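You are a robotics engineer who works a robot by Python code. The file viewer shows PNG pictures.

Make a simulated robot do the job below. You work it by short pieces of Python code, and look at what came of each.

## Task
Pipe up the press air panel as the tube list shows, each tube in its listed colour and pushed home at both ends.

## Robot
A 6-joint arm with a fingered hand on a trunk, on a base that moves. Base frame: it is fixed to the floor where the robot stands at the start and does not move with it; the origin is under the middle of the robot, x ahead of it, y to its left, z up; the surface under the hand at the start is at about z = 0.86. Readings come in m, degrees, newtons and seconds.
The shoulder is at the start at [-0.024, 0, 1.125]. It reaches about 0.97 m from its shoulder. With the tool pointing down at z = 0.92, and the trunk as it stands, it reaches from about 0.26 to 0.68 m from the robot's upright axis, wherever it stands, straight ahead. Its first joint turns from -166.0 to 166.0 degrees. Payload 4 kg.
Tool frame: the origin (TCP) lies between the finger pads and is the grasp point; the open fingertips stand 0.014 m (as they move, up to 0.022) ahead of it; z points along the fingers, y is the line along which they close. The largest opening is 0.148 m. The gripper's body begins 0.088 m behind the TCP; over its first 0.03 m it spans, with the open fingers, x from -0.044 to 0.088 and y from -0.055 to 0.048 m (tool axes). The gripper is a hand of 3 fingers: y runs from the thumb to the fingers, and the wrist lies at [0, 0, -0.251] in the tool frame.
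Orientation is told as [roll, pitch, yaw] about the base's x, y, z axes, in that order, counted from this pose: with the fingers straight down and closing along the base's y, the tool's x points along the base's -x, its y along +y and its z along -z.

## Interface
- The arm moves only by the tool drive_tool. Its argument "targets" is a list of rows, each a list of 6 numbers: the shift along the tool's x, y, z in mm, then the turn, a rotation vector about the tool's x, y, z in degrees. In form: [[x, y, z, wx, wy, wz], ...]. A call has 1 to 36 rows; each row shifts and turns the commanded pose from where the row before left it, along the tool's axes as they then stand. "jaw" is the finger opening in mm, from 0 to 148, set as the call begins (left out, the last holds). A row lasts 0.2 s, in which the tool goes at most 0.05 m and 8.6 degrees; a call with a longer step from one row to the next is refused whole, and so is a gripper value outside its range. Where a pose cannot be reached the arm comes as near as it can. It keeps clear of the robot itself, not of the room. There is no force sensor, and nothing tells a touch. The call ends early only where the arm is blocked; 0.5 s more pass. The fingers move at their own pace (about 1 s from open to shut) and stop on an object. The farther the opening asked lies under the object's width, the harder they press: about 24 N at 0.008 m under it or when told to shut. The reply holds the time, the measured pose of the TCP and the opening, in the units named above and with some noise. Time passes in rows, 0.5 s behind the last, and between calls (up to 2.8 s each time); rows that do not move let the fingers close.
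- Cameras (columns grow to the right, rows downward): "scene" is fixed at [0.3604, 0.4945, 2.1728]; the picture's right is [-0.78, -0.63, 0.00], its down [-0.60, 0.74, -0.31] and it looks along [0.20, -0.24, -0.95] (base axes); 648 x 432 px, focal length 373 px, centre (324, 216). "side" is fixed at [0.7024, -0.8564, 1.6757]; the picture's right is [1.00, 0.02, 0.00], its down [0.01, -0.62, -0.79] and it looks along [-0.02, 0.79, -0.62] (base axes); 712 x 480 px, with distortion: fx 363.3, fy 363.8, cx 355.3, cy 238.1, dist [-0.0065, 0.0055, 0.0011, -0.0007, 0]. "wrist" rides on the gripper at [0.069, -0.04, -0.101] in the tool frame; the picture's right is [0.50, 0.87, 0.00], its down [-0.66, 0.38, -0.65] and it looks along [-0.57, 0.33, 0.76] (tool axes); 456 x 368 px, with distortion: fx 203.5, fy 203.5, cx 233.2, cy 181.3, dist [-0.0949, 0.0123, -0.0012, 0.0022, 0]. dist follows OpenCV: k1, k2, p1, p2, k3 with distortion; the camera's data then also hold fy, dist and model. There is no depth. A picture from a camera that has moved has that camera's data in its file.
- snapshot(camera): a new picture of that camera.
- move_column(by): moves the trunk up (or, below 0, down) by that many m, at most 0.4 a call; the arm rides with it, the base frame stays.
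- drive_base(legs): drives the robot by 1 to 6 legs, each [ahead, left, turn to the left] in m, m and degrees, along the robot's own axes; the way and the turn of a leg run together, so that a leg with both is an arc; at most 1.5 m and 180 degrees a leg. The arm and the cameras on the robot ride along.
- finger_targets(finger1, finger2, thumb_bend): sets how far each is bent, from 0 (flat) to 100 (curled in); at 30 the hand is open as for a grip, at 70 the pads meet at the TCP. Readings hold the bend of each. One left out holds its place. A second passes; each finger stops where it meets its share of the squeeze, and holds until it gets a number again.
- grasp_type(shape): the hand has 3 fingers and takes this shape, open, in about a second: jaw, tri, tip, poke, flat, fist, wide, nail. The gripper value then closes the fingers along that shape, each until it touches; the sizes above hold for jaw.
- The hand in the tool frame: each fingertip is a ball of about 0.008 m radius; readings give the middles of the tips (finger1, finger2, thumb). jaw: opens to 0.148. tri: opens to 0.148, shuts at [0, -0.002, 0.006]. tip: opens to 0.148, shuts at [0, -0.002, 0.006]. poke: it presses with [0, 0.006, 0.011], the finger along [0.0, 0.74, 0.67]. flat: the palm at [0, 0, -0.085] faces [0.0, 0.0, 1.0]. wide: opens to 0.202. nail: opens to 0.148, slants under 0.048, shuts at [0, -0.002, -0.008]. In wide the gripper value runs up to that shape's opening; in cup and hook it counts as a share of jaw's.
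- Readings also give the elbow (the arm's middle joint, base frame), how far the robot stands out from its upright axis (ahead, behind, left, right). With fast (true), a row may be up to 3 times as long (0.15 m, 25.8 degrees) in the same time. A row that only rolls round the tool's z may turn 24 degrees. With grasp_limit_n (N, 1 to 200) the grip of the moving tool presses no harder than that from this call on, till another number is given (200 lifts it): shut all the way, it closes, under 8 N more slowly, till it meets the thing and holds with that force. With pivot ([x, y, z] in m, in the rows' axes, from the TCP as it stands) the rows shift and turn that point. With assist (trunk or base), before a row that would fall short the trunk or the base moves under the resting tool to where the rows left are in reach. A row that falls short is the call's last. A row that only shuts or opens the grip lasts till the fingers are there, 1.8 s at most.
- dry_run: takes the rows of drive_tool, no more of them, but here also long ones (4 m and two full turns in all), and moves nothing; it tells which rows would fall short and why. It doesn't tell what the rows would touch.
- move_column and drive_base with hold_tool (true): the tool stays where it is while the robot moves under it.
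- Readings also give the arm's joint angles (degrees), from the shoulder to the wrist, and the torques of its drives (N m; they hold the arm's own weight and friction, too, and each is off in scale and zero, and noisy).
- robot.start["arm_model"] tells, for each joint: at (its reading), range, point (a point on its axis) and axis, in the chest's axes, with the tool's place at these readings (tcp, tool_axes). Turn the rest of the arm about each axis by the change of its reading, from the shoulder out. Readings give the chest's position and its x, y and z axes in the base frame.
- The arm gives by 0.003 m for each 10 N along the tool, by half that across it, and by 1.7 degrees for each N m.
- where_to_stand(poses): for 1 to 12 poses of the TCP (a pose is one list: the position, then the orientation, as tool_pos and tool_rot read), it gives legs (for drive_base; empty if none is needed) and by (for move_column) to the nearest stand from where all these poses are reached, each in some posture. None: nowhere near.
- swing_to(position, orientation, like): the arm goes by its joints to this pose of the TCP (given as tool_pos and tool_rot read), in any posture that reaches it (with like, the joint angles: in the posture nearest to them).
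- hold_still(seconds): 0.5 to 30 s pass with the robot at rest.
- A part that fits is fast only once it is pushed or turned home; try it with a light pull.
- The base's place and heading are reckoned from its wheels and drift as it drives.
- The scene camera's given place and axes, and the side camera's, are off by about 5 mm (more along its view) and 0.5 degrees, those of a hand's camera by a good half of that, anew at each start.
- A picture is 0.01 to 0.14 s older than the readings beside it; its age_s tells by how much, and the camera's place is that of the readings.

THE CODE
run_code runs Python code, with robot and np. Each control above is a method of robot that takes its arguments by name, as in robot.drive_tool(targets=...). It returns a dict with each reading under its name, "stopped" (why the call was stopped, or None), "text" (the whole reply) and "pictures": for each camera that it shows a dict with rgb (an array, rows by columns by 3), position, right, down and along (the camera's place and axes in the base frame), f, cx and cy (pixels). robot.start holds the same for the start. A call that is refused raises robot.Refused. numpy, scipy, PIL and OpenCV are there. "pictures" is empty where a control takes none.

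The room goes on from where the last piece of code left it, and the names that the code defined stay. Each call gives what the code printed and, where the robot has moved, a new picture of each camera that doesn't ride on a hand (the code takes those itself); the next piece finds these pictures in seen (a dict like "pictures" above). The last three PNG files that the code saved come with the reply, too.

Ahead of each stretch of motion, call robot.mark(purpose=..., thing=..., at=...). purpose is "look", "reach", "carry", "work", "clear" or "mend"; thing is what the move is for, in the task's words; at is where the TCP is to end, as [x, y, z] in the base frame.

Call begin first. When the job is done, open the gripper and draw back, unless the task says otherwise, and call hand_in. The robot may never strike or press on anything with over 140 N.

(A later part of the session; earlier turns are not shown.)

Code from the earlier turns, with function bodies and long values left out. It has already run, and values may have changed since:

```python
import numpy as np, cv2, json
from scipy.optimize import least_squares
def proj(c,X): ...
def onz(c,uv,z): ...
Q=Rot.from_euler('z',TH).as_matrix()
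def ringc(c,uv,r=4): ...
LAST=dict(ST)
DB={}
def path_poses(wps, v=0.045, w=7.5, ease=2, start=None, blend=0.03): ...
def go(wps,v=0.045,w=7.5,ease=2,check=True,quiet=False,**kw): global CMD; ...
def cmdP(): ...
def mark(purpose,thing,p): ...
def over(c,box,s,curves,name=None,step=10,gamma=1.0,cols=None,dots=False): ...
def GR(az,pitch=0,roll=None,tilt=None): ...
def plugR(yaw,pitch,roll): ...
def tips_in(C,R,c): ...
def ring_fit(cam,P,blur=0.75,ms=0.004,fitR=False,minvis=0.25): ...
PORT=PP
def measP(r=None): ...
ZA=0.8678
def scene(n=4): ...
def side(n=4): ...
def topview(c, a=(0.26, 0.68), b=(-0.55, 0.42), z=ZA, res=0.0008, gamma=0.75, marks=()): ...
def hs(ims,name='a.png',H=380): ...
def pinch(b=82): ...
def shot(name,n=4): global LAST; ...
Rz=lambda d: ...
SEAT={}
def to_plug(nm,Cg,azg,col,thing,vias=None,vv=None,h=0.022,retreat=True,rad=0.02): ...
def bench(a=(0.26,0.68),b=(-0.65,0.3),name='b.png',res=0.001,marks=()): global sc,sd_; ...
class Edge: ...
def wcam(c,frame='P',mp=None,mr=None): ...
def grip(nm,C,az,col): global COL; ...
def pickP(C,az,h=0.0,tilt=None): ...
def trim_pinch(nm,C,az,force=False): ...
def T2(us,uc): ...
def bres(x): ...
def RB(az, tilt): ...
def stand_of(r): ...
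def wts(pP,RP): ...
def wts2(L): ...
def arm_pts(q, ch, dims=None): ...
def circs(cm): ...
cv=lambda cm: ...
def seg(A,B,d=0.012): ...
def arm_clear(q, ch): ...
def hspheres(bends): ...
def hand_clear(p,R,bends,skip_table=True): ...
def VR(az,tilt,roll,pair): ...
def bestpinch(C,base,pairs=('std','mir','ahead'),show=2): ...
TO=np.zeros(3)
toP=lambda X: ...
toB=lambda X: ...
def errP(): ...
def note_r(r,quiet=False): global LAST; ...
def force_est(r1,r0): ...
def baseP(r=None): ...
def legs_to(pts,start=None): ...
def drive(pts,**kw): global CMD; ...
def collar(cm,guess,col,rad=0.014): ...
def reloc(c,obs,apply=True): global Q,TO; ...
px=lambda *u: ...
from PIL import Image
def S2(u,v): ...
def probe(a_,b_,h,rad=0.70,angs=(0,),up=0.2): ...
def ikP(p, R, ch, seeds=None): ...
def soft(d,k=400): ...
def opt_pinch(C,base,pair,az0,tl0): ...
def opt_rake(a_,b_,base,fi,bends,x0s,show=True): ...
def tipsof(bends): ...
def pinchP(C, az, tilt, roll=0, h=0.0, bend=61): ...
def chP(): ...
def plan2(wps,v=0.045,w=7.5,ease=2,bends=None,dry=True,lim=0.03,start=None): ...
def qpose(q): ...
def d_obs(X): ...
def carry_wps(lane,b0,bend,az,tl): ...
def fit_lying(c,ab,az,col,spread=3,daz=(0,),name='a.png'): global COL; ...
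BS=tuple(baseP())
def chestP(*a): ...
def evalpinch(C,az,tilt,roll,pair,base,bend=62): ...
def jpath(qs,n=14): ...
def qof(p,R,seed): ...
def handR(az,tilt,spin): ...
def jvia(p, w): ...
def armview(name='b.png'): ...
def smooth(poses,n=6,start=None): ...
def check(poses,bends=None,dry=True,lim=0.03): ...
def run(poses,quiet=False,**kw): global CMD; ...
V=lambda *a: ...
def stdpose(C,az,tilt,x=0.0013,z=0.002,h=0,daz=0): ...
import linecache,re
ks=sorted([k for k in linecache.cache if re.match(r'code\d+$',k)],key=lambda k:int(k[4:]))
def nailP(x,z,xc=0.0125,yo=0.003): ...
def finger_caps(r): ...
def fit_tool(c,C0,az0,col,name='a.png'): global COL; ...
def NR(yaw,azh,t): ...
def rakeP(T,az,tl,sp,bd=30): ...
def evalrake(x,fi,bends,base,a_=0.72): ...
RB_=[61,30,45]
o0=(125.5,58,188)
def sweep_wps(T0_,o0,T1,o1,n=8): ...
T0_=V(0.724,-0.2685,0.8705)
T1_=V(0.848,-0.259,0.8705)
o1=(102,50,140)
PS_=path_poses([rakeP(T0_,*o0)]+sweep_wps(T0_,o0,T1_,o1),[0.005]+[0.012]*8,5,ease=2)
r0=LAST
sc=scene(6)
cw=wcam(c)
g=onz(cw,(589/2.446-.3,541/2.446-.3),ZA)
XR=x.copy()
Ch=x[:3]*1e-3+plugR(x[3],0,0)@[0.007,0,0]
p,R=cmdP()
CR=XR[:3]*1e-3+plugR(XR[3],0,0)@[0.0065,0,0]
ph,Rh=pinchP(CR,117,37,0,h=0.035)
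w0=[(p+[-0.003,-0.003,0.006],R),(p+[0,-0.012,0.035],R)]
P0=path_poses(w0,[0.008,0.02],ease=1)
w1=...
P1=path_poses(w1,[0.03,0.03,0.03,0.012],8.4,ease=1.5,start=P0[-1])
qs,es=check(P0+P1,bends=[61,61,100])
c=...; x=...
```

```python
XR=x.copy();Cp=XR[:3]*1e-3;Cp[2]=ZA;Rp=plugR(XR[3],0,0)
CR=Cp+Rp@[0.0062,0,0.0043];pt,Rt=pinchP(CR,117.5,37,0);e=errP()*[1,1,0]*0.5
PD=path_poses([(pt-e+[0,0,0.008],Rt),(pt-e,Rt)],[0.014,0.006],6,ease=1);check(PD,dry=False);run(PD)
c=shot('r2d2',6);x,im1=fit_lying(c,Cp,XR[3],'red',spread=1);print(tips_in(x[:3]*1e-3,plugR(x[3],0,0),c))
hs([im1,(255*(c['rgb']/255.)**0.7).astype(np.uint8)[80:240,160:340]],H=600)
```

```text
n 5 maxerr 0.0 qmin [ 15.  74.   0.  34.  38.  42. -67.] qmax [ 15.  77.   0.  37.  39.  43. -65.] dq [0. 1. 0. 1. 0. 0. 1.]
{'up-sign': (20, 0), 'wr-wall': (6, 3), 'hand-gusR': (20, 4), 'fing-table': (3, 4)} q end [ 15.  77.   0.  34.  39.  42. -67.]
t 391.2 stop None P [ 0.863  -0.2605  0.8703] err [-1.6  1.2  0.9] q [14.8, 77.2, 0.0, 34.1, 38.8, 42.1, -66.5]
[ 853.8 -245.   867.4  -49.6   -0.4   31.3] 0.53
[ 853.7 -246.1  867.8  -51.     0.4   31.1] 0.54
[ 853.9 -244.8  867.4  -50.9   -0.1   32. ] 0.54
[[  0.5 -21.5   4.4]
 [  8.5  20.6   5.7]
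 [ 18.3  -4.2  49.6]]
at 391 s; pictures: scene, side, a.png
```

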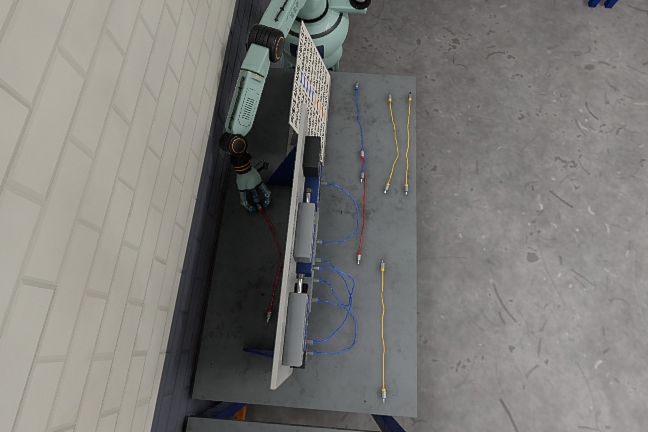

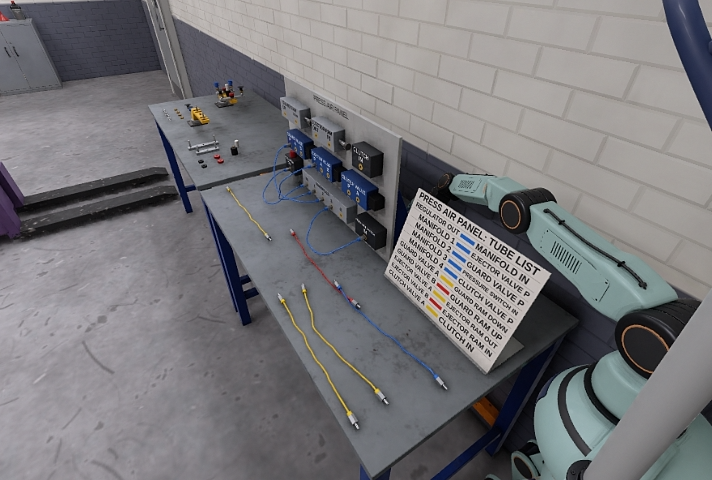

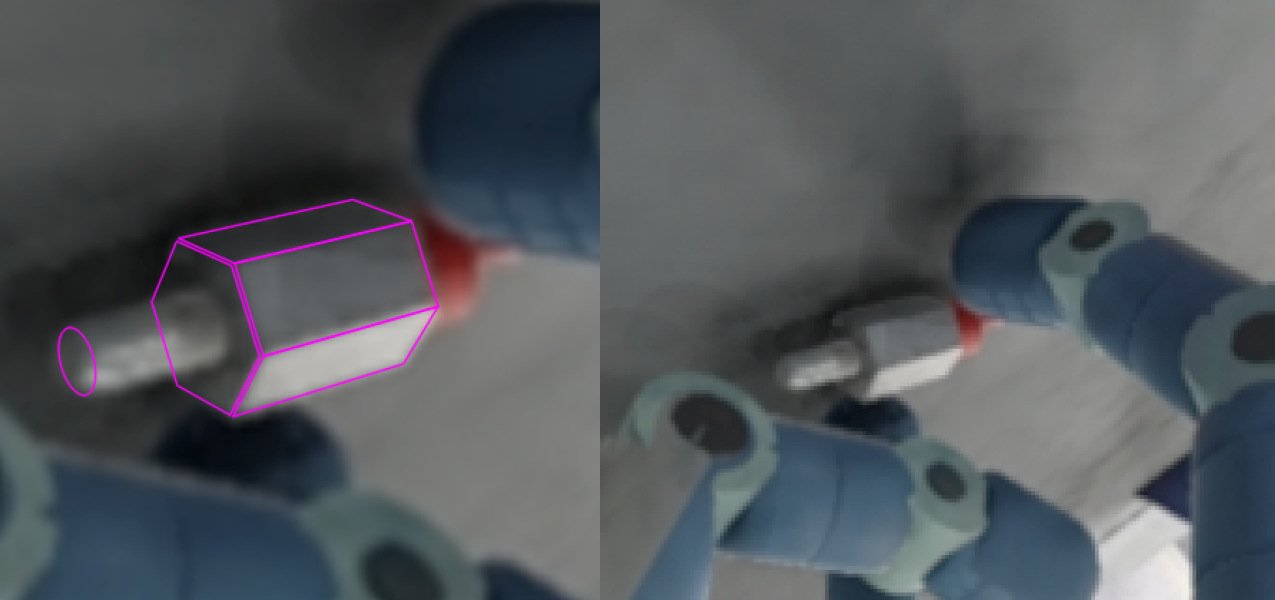

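```python
p,R=cmdP();go([(p+Rp@[0.0018,0.0003,-0.001],R)],0.005,ease=1,quiet=True)
t=pinch(82);c=shot('r2p',6);print(tips_in(Cp,Rp,c))
hs([(255*(c['rgb']/255.)**0.7).astype(np.uint8)[100:230,160:320]],H=800)
```

```text
pinch [[13.4, 3.7, 2.2], [-11.8, 3.0, 2.2]] [68.0, 70.0, 100.0] dz 0.5
[[ 13.3 -14.9   1.8]
 [ 19.1   9.7   1.5]
 [ 21.7  -3.2  49.8]]
at 393 s; pictures: scene, side, a.png
```

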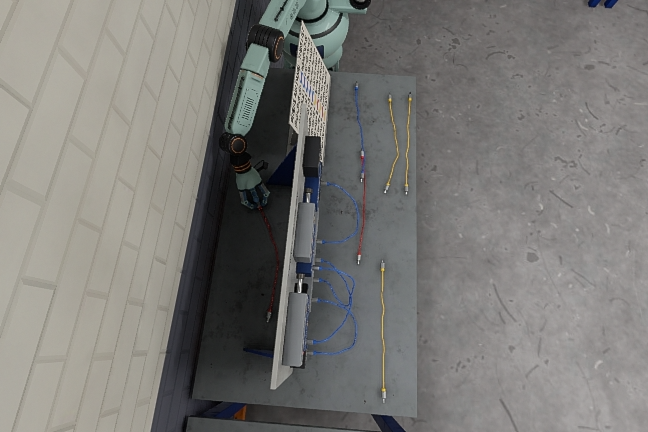

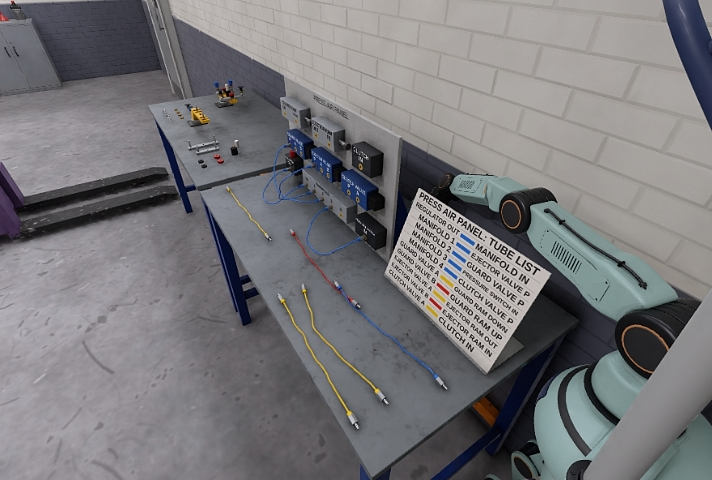

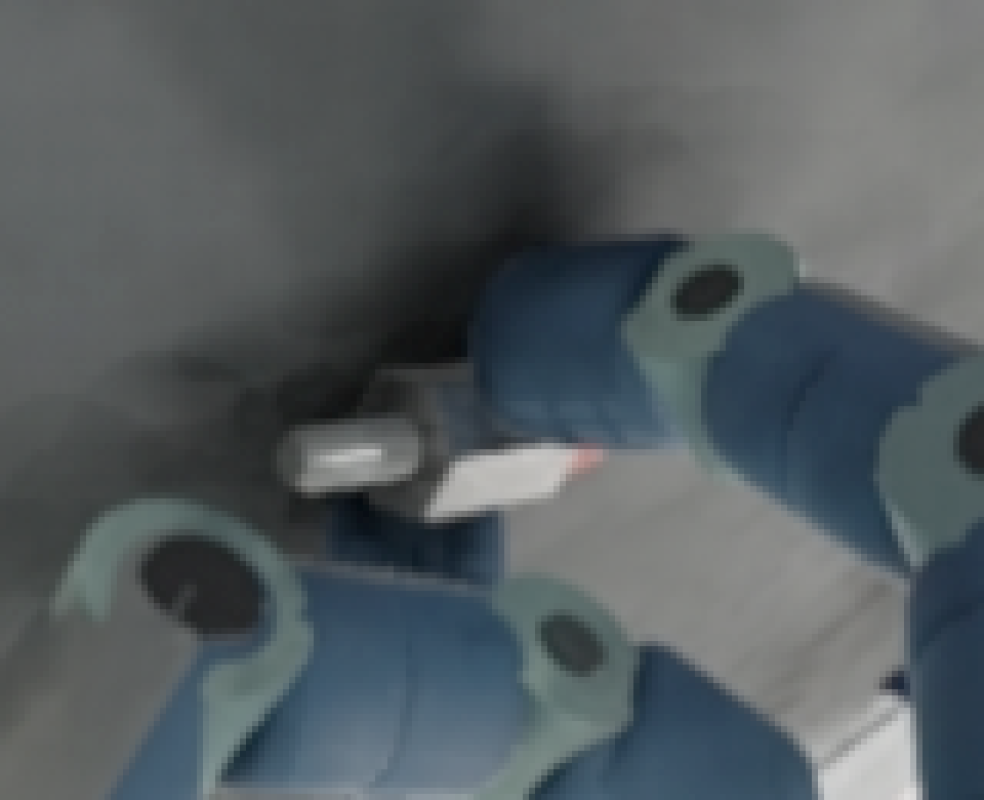

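```python
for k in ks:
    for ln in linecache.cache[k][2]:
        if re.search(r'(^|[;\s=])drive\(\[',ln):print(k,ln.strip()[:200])
p,R=cmdP()
A1=[(p+[0,0,0.012],R),(p+[0.002,-0.006,0.06],R),(V(0.872,-0.29,1.06),GR(108,tilt=39)),(V(0.875,-0.30,1.16),GR(102,tilt=43)),(V(0.875,-0.31,1.29),GR(96,tilt=50)),(V(0.87,-0.37,1.45),GR(92,tilt=60)),(V(0.845,-0.53,1.60),GR(92,tilt=68))]
P1=smooth(path_poses(A1,[0.01,0.025,0.045,0.04,0.024,0.048,0.048],8,ease=0.01))
A2=[(V(0.78,-0.58,1.64),GR(100,tilt=68)),(V(0.67,-0.62,1.635),GR(122,tilt=64)),(V(0.53,-0.69,1.48),GR(155,tilt=52)),(V(0.463,-0.72,1.36),GR(176,tilt=44))]
P2=smooth(path_poses(A2,0.046,8,ease=0.01,start=P1[-1]),start=P1[-1])
print(len(P1),len(P2));qs,es=check(P1+P2);print(np.round(qs[::6]));print(np.round([toP(p_) for p_,R_ in P2[3:12]],3))
```

```text
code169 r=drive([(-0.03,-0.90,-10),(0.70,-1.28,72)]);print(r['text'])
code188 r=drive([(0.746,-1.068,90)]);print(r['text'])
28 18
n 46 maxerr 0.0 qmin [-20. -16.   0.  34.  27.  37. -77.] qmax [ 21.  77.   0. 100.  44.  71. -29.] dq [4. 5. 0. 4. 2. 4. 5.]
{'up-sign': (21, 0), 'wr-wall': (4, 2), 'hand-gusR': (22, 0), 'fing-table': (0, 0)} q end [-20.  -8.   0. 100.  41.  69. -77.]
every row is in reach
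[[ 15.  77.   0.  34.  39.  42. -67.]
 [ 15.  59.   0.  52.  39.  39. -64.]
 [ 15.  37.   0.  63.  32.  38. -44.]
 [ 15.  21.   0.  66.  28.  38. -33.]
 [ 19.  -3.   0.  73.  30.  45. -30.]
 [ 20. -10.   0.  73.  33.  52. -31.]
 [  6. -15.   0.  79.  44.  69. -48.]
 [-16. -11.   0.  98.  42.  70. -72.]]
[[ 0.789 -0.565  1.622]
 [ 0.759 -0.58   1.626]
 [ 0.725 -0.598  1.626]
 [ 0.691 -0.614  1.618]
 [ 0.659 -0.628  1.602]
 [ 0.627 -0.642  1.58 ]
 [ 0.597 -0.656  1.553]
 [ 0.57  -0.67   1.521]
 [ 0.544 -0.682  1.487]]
at 393 s; pictures: scene, side
```

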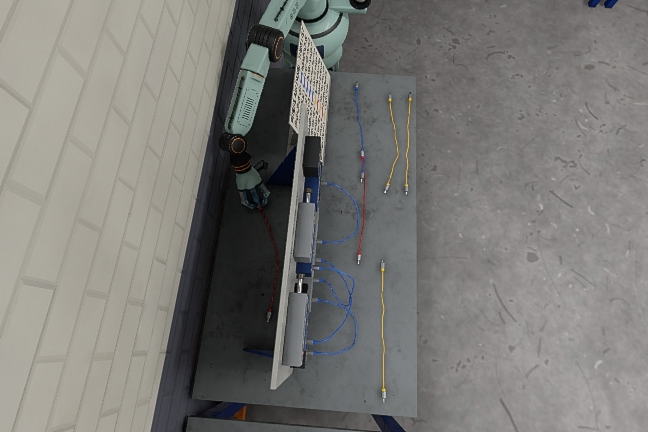

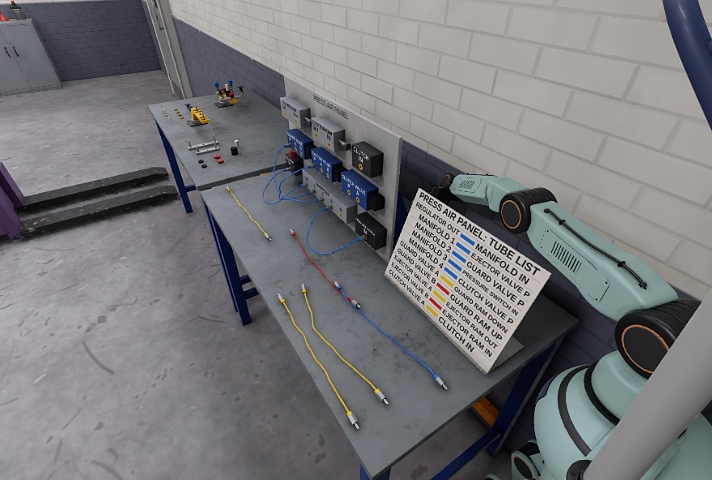

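```python
mark('carry','red tube (to the front of the bench)',[0.345,-0.25,0.875])
run(P1);t=np.array(LAST['fingertips'][:2])*1e3;print(t)
if t[0,0]-t[1,0]>23:
    run(P2);print(LAST['fingertips'])
    s=robot.snapshot(camera='wrist')['pictures']['wrist'];hs([s['rgb'][100:230,160:320]],H=650)
```

```text
t 398.7 stop None P [ 0.8405 -0.5318  1.5997] err [-4.5 -1.8 -0.3] q [20.1, -7.6, 0.0, 73.6, 29.2, 47.1, -28.2]
[[ 14.4   3.7   2.4]
 [-11.8   3.    2.2]]
t 402.9 stop None P [ 0.4601 -0.7214  1.3582] err [-2.9 -1.4 -1.8] q [-20.5, -8.0, 0.0, 100.6, 41.0, 68.1, -76.6]
[[0.0059, 0.0027, -0.0011], [-0.0048, 0.0036, -0.0015], [0.0004, 0.0274, -0.0406]]
at 403 s; pictures: scene, side, a.png
```

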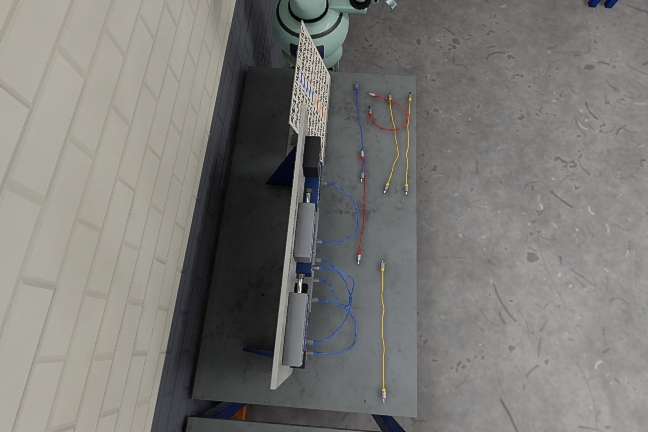

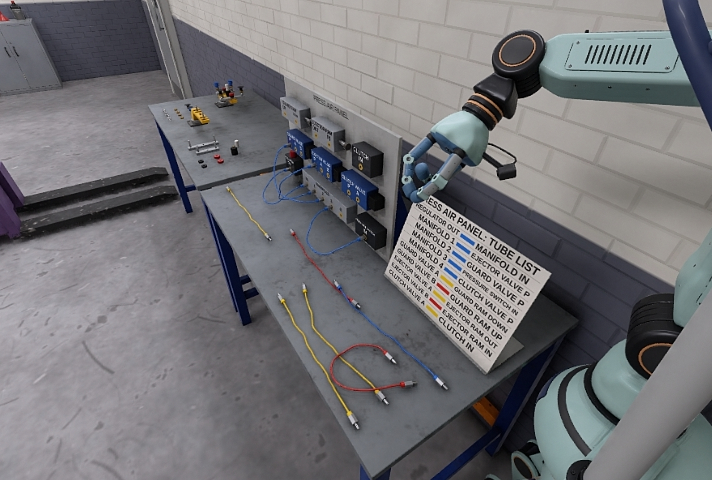

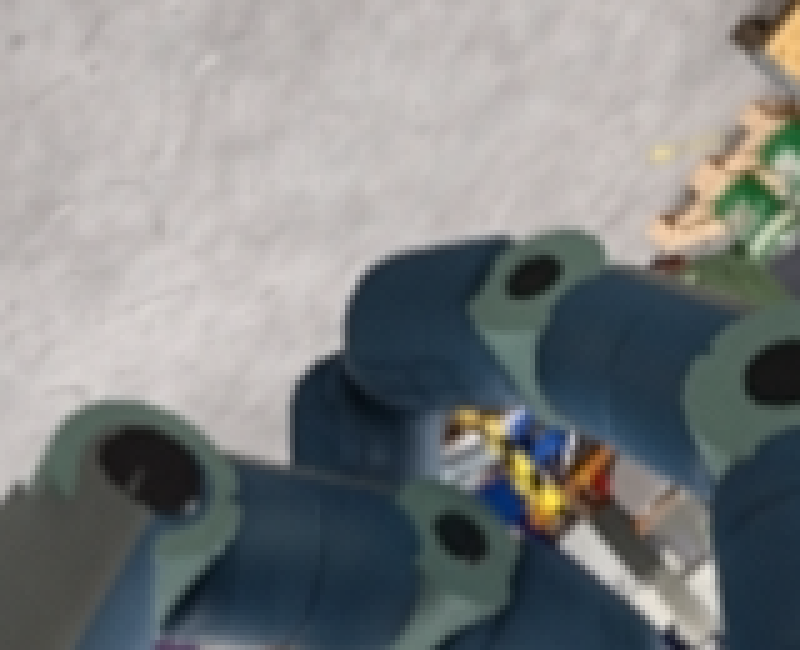

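```python
bench(a=(0.26,0.64),b=(-0.89,-0.25),res=0.0005)
```

```text
at 404 s; pictures: b.png
```

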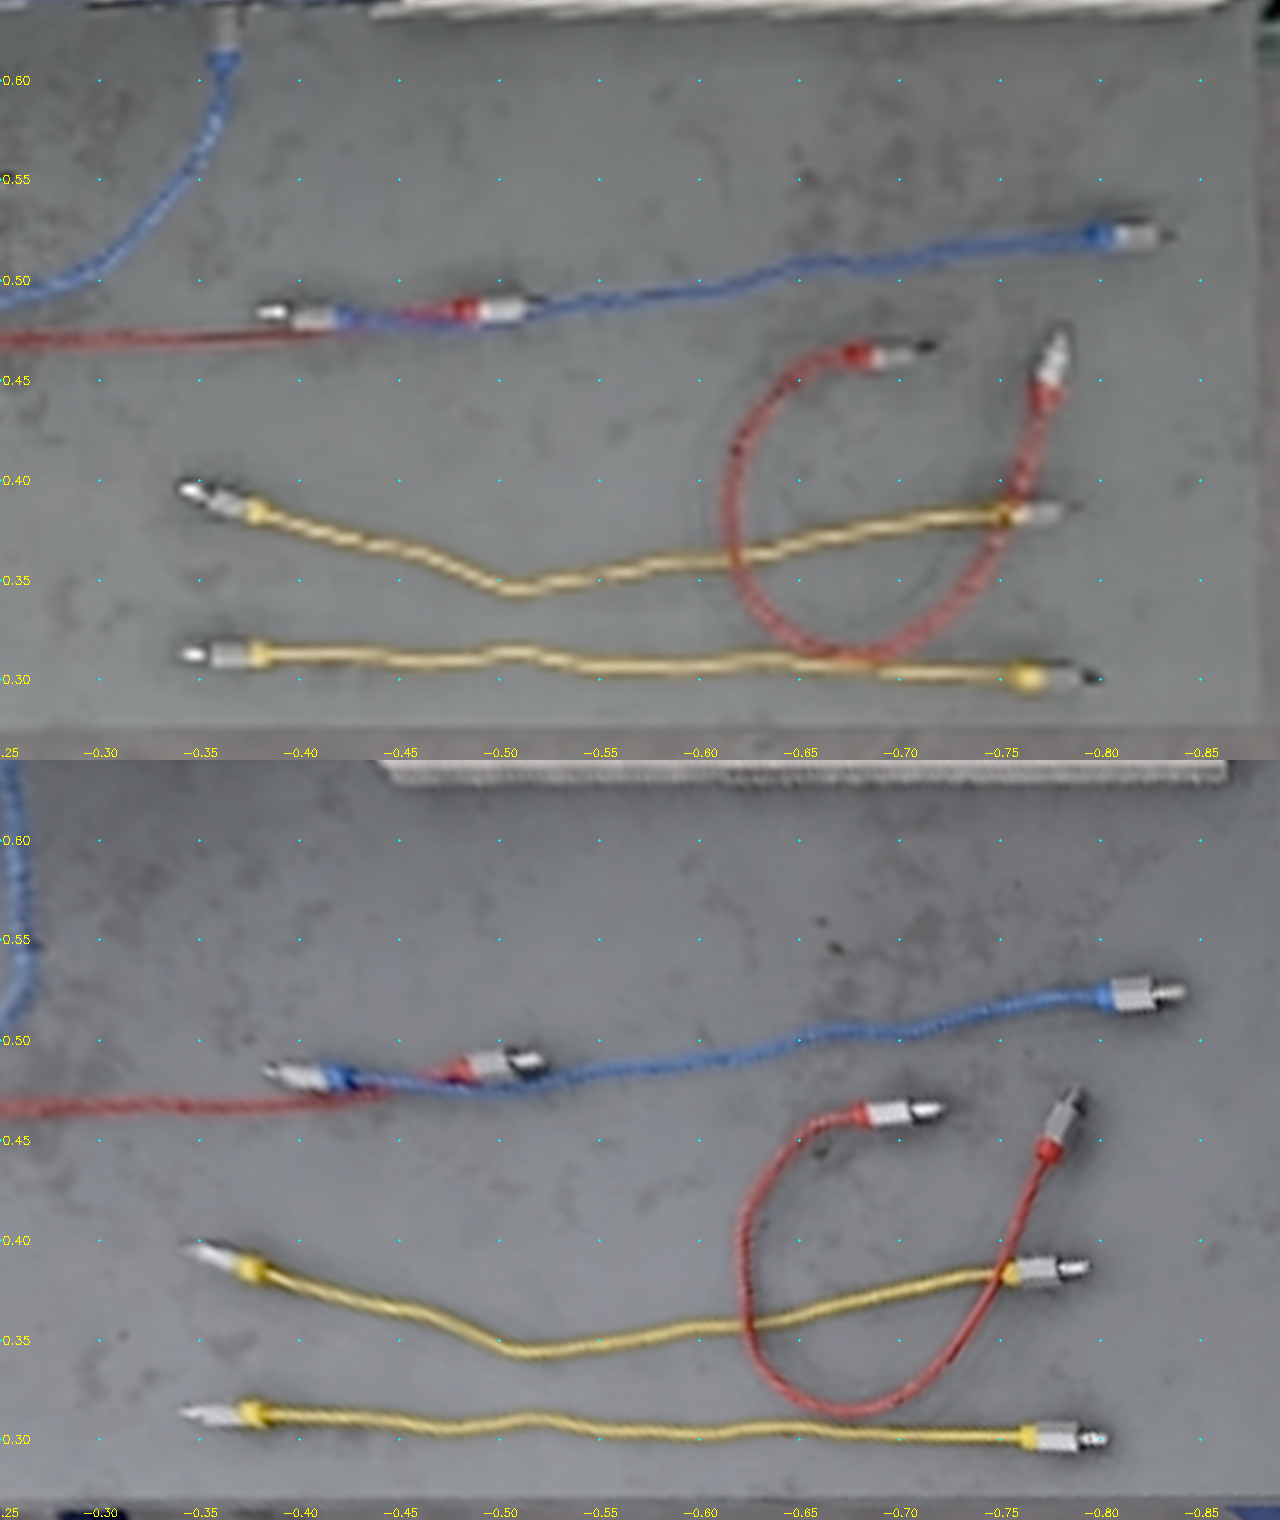

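```python
mark('reach','blue tube',pickP((0.482,-0.418),88)[0])
note_r(robot.finger_targets(finger1=61,finger2=61),True)
r=drive([(-0.05,-0.98,0)]);print(r.get('cut short'))
if not r['stopped']:
    r=drive([(0.04,-0.15,0)]);print(r.get('cut short'));print(r['text'])
c=shot('st3',6);Image.fromarray(c['rgb']).resize((1368,1104),Image.LANCZOS).save('a.png')
```

```text
[[-0.553, 0.6922, -89.63]] dt 6.3 stopped None base [-0.031 -0.988  2.531]
leg 1
[[0.0895, 0.8366, -2.53]] dt 7.9 stopped None base [ 0.043 -0.165  0.431]
None
time: 419.7
tool_pos: [0.2799, 0.3732, 1.3585]
tool_rot: [43.7, -0.2, 27.5]
opening: 0.0375
shape: fingers
bend: [61.0, 61.0, 100.0]
fingertips: [[0.0219, 0.0118, 0.006], [-0.0211, 0.0116, 0.0059], [-0.0003, 0.0293, -0.039]]
joint angles: [-20.5, -8.0, 0.0, 100.7, 41.0, 68.1, -76.5]
joint torques: [0.28, -6.59, -1.28, -7.69, 0.72, -0.17, 0.14]
elbow: [0.1443, -0.0557, 1.542]
trunk travel left (down, up): [-0.313, 0.004]
robot x, y, heading: [0.1401, -0.0549, 31.9]
stands out: [0.406, 0.26, 0.335, 0.26]
chest position: [0.1063, -0.0748, 1.1676]
chest axes: [[0.8486, 0.5236, -0.0754], [-0.5251, 0.8511, -0.0001], [0.0641, 0.0396, 0.9972]]
at 420 s; pictures: scene, side, a.png
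```

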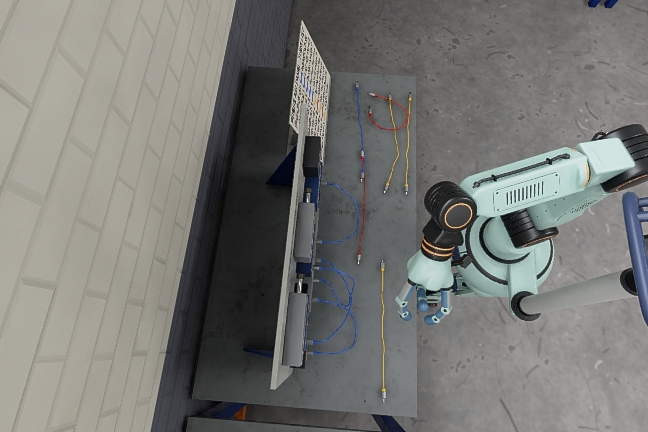

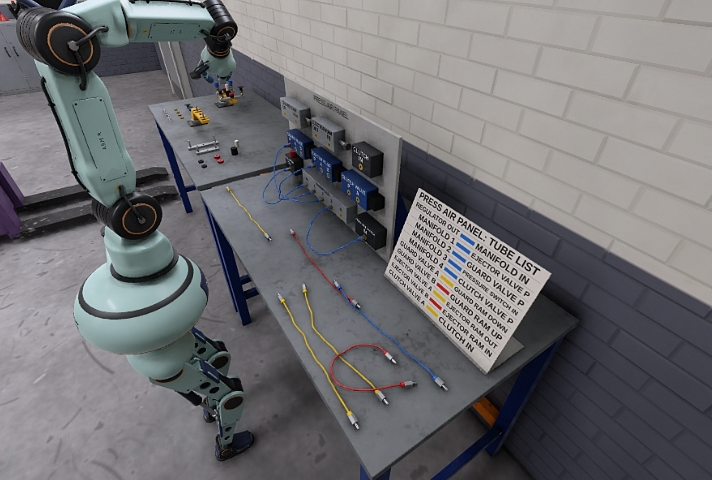

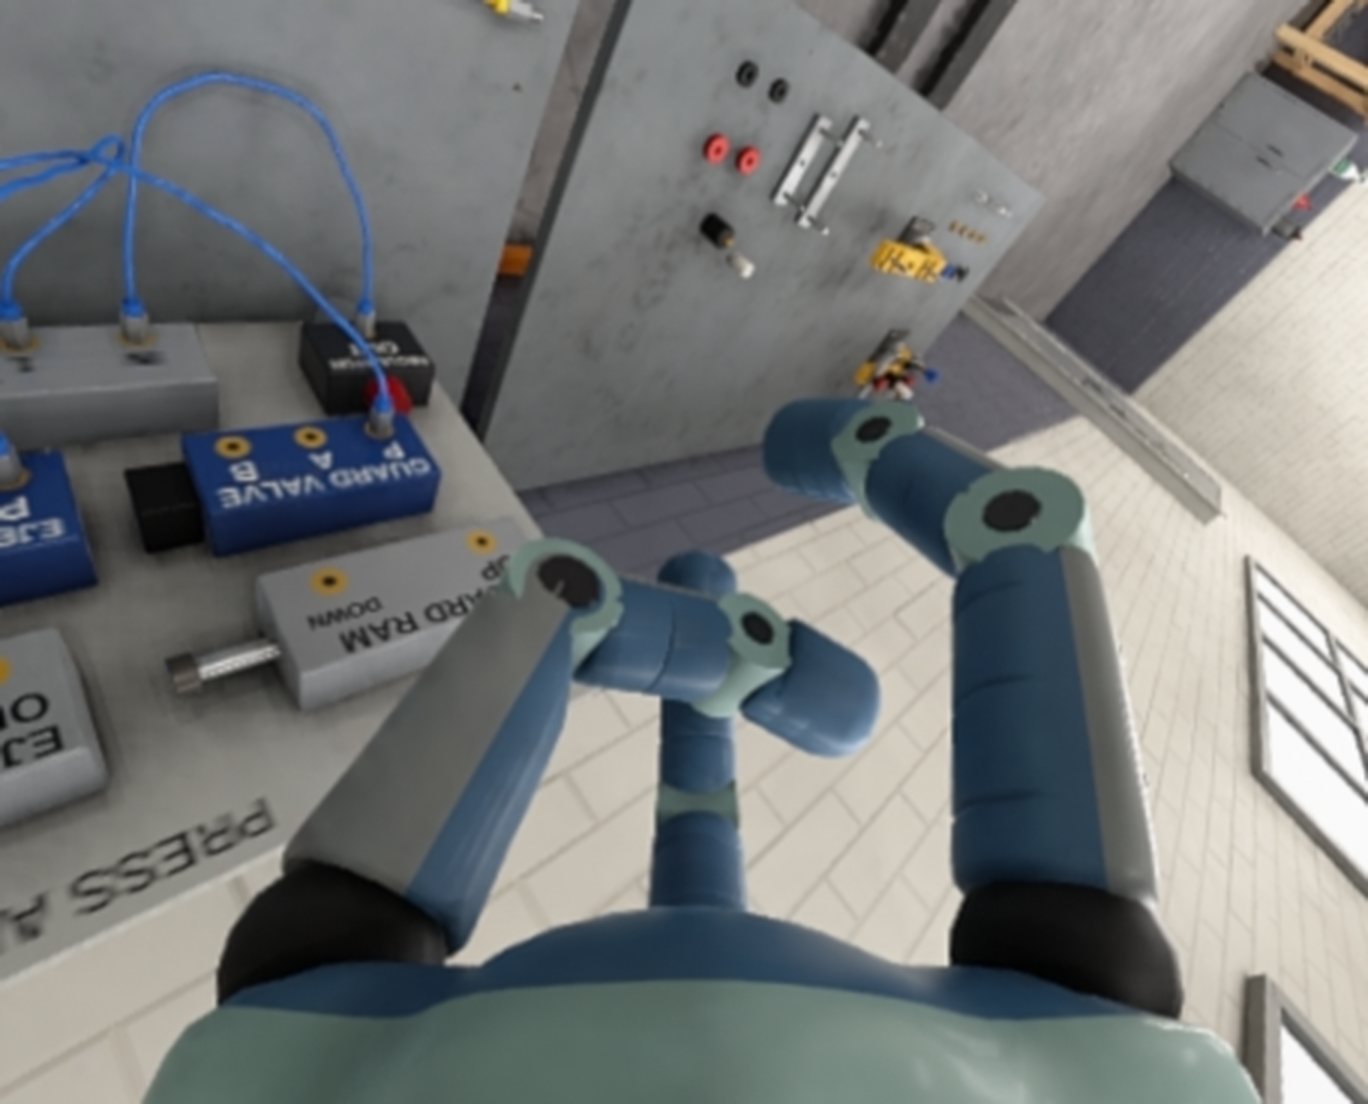

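```python
c=DB['st3'];cw=wcam(c)
obs=[(PORT[k],ringc(cw,(u_/3-.33,v_/3-.33),r=6)) for k,u_,v_ in(('GV_B',232,446),('GV_A',310,436),('GR_DN',328,581),('GR_UP',482,541))]+[(V(0.379,0.338,ZA),V(497/3-.33,7/3-.33))]
for X,uv in obs:print(np.round(uv,1),np.round(proj(cw,X)[0],1))
reloc(c,obs);print(baseP())
def reloc2(names,ports=None,apply=True,ms=0.004):
    global Q,TO
    bp=np.r_[baseP()[:2],0];O=[]
    for nm in names:
        cw=wcam(DB[nm])
        for k in(ports or [k for k in PORT if k not in SEAT]):
            f_=ring_fit(cw,PORT[k],ms=ms)
            if f_ and f_['vis']>0.6:O.append((cw,PORT[k],f_['uv'],nm+':'+k,f_['dist']))
    def res(x):
        out=[];D=Rz(x[2])
        for cw,X,uv,_,dist in O:
            t=dict(cw);t['position']=bp+D@(cw['position']-bp)+[x[0]*1e-3,x[1]*1e-3,0]
            for k in('right','down','along'):t[k]=D@cw[k]
            out.append((proj(t,X)[0]-uv)/np.hypot(0.3,0.0005*203/dist))
        return np.ravel(out)
    s=least_squares(lambda x:np.r_[res(x),x/[20,20,1]],np.zeros(3),loss='soft_l1');x=s.x
    print('shift',np.round(x,2),'+-',np.round(np.sqrt(np.diag(np.linalg.inv(s.jac.T@s.jac))),2),{o_[3]:np.round(r_,1).tolist() for o_,r_ in zip(O,res(x).reshape(-1,2))})
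    if apply:b0=toB(bp);Q=Q@Rz(-x[2]);TO=b0-Q@(bp+[x[0]*1e-3,x[1]*1e-3,0])
    return x
print(SEAT.keys());reloc2(['st3']);print(baseP(),cmdP()[0])
sc=scene(4);sd_=side(4);p,R=measP();tips=p+np.array(LAST['fingertips'])@R.T
hs([over(sc,(385,280,465,340),9,[proj(sc,t_[None]) for t_ in tips],step=0),over(sd_,(185,40,255,100),9,[proj(sd_,t_[None]) for t_ in tips],step=0)],H=540)
```

```text
[ 77.2 148.5] [ 76.  149.1]
[103.  145.4] [102.1 146. ]
[109.2 193.5] [108.1 194.4]
[160.  180.2] [159.2 181.3]
[165.3   2. ] [167.7   2.5]
shift mm, deg [-0.78  1.79 -0.34] +- [3.83 5.74 0.57] res [[-0.2, 0.1], [-0.0, 0.1], [-0.1, 0.3], [0.1, 0.4], [2.7, -0.5]]
[ 0.0425 -0.1634  0.0919]
dict_keys(['M2', 'M1', 'EV_P', 'GV_P', 'M3', 'PS'])
shift [-3.49  7.07 -0.71] +- [3.3  6.26 0.6 ] {'st3:M_IN': [-0.3, -1.9], 'st3:GV_A': [0.2, 0.1], 'st3:GV_B': [-0.1, 0.5], 'st3:GR_UP': [0.9, 0.2], 'st3:GR_DN': [0.0, 0.9]}
[ 0.039  -0.1563 -0.6165] [0.387  0.1296 1.3585]
at 420 s; pictures: a.png
```

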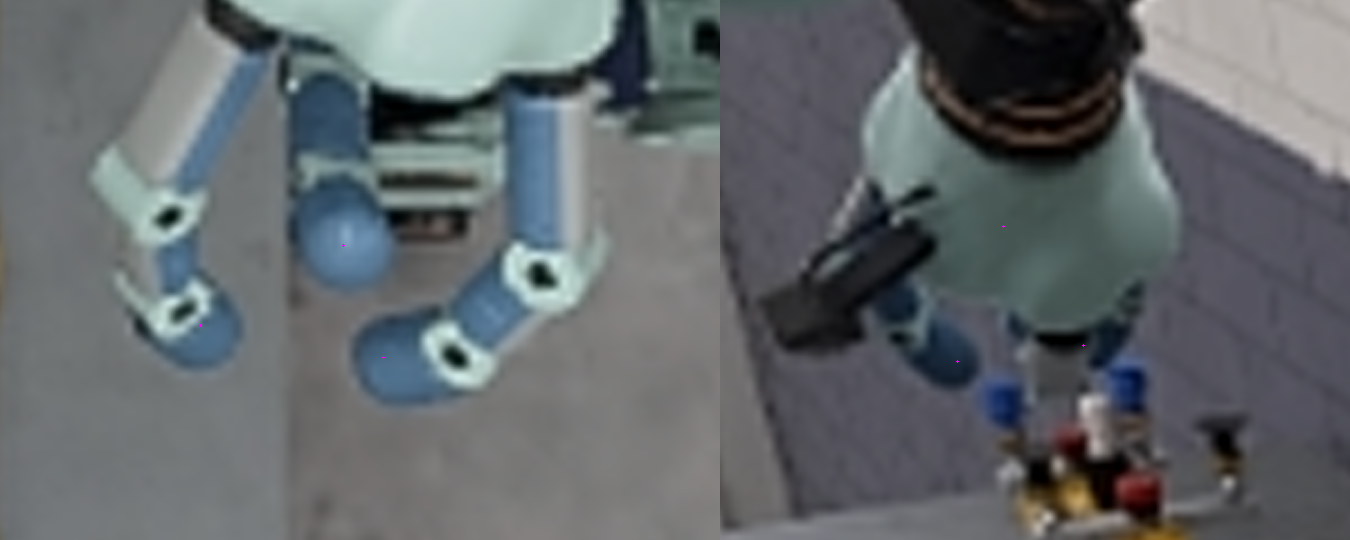

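```python
SEAT.setdefault('REG',None);SEAT.setdefault('M_IN',None);COL='blue';DAZ=0
def d_obs(X,_f=d_obs):return _f(X)
res=to_plug('b5a',(0.481,-0.418),87,'blue','blue tube 5 (MANIFOLD 4 end)',vias=[(V(0.43,-0.30,1.06),GR(87,tilt=30))],retreat=False)
print(res);reloc2(['st3','b5a'],ms=0.008,apply=False)
Image.fromarray((255*(DB['b5a']['rgb']/255.)**0.8).astype(np.uint8)).resize((1368,1104),Image.LANCZOS).save('b.png')
```

```text
tubes {} of 20
n 20 maxerr 0.0 qmin [ -19.   -9.    0.   84.   26.   61. -144.] qmax [ 40.  51.   0. 116.  42.  73. -78.] dq [6. 6. 0. 5. 2. 2. 7.]
clear mm: {'finger-table': (24, 19)}
t 424.1 stop None P [ 0.4827 -0.4295  0.8922] err [ 2.3  1.  -1.4] q [39.5, 51.5, 0.0, 83.0, 25.7, 61.0, -144.2]
b5a lie [ 479.5 -416.3  867.9   85.     0.9   -3.5] cost 0.74 tips [[-1.7, 19.0, 24.2], [-0.2, -24.0, 24.2]] err [ 1.5  0.  -1.2]
(array([ 0.4796, -0.4162,  0.8678]), np.float64(84.991685431879))
shift [ 2.55 -4.45  0.45] +- [0.95 2.13 0.2 ] {'st3:GV_A': [-0.3, 0.1], 'st3:GV_B': [-0.6, 0.1], 'st3:GR_UP': [0.4, 0.7], 'st3:GR_DN': [-0.3, 0.7], 'b5a:GR_UP': [0.6, -1.2], 'b5a:GR_DN': [-0.2, -1.6], 'b5a:ER_OUT': [-0.0, -1.6]}
at 424 s; pictures: scene, side, a.png, b.png
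```

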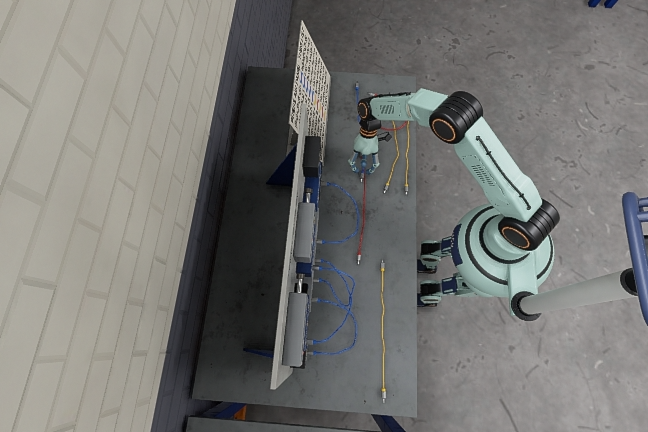

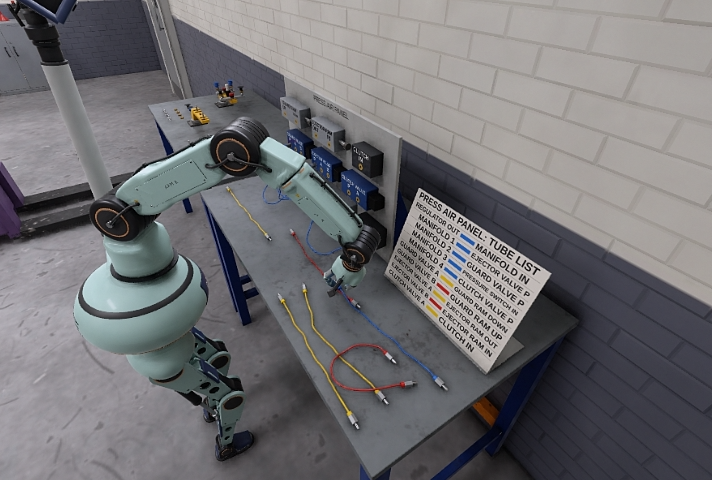

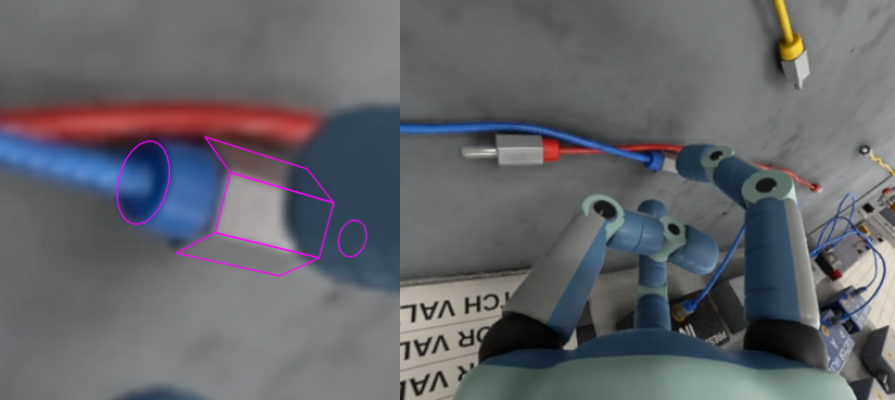

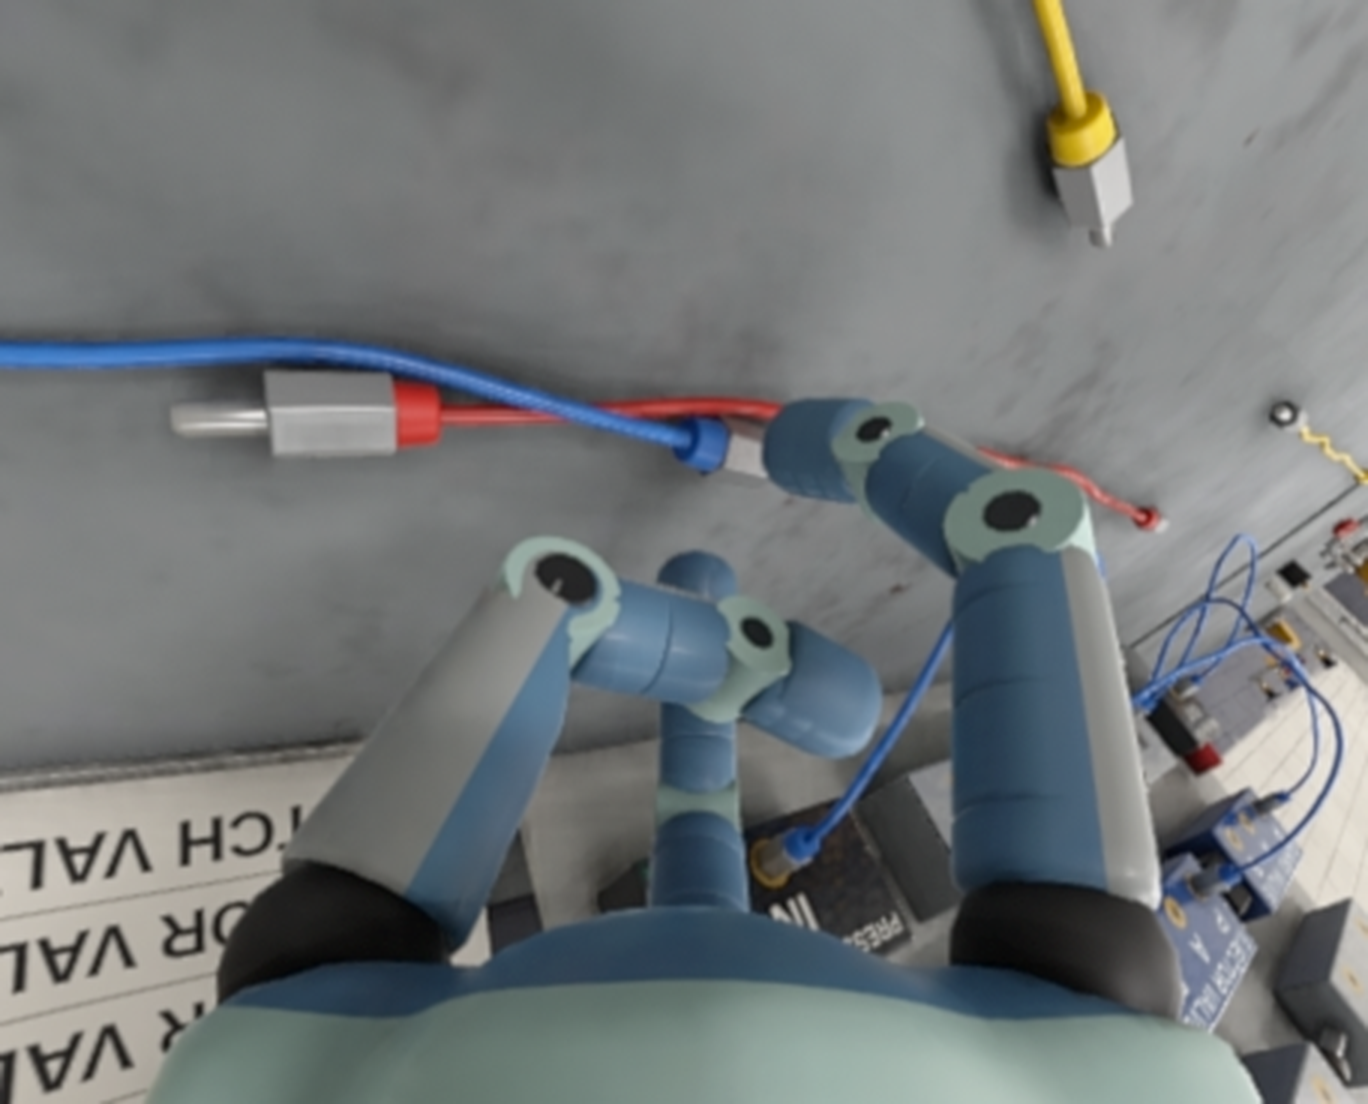

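```python
cw=wcam(DB['b5a'])
Image.fromarray(np.vstack([topview(cw,a=(0.44,0.53),b=(-0.54,-0.28),res=0.0002,z=0.863,gamma=0.7),topview(side(4),a=(0.44,0.53),b=(-0.54,-0.28),res=0.0002,z=0.863,gamma=0.7)])).save('a.png')
f_=ring_fit(cw,PORT['PS'],ms=0.008);print(f_)
print(np.round(onz(cw,collar(cw,(0.388,-0.378),'yellow'),ZA),4),np.round(onz(cw,collar(cw,(0.487,-0.482),'red'),ZA),4))
for cm in(scene(4),side(4)):print(np.round(onz(cm,collar(cm,(0.388,-0.378),'yellow'),ZA),4))
```

```text
{'uv': array([255.8488, 288.4289]), 'P': array([ 0.6325, -0.3314,  0.9439]), 'x': array([-0.1852,  1.6574]), 'vis': np.float32(0.7049134), 'cost': np.float64(0.7935810841924451), 'con': np.float64(22.720301633573072), 'dist': np.float64(0.28702387585138045)}
[ 0.3824 -0.3729  0.8678] [ 0.4825 -0.4839  0.8678]
[ 0.3837 -0.3804  0.8678]
[ 0.3852 -0.3771  0.8678]
at 424 s; pictures: a.png
```

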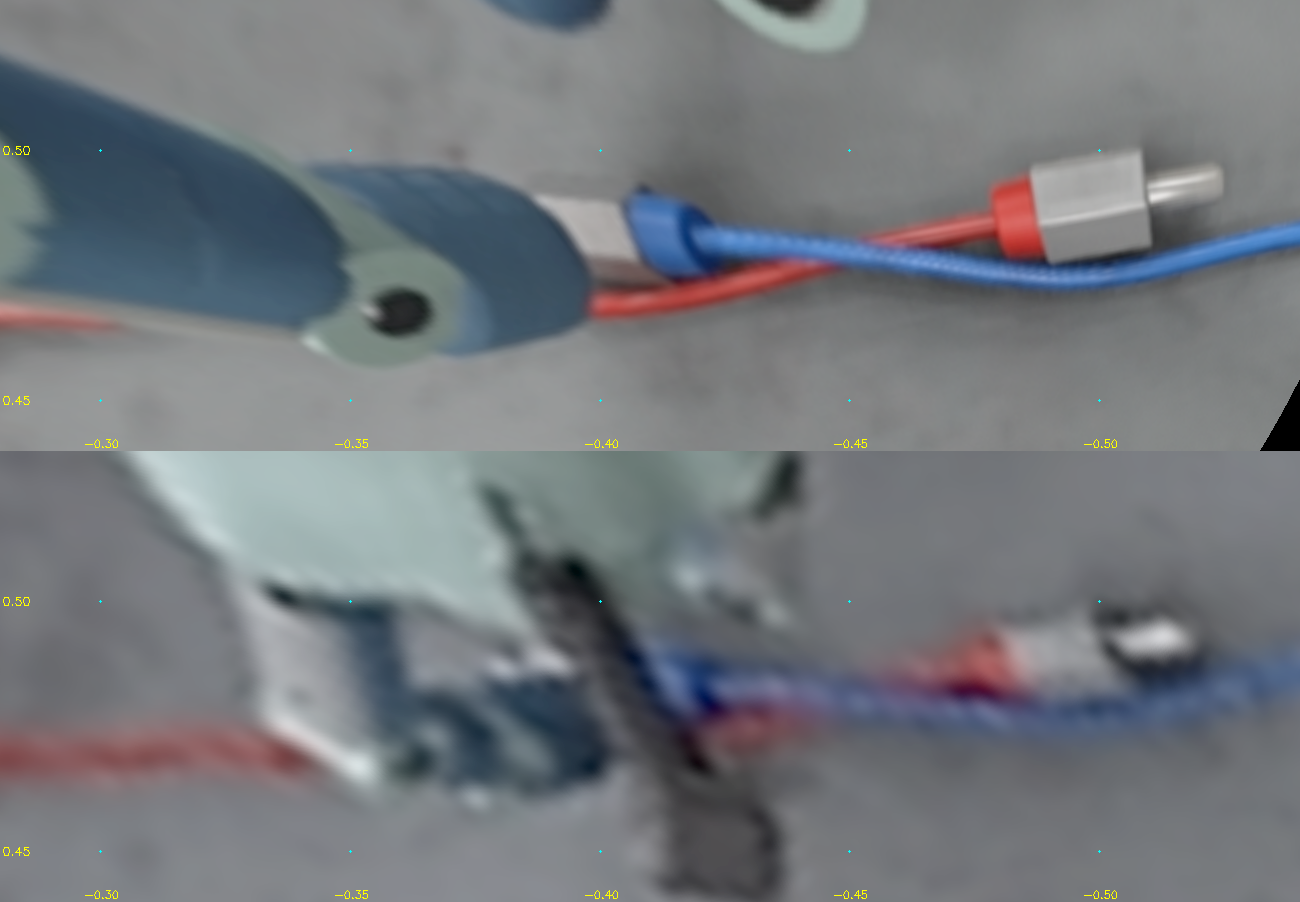

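```python
DZ=0.0024;ok=grip('b5a',*res,'blue');DZ=0.002;print(ok)
Image.fromarray((255*(DB['b5ah']['rgb']/255.)**0.8).astype(np.uint8)[90:230,130:330]).resize((1200,840),Image.LANCZOS).save('b.png')
```

```text
b5a lie [ 477.9 -417.7  867.7   84.5   -0.7   -2.3] cost 0.76 tips [[1.8, 20.8, 2.7], [2.0, -22.2, 2.7]] err [ 0.9 -0.3 -1.1]
trim mm [-1.4 -1.2  0. ] deg 0.4
pinch [[11.0, 1.7, 1.6], [-9.8, 0.3, 0.1]] [71.0, 71.0, 100.0] dz -1.4
  0.657 [ 5.6  0.3 -4.2 -1.3  3.1  2.9]
  0.665 [ 5.9  0.1 -4.3 -1.8  2.9  2.3]
  0.673 [ 6.2 -0.  -4.6 -1.5  2.7  3.9]
pinch at [-6.5  0.3  4.1] [ 5.9  0.1 -4.4 -1.5  2.9  3. ]
True
at 427 s; pictures: scene, side, a.png, b.png
```

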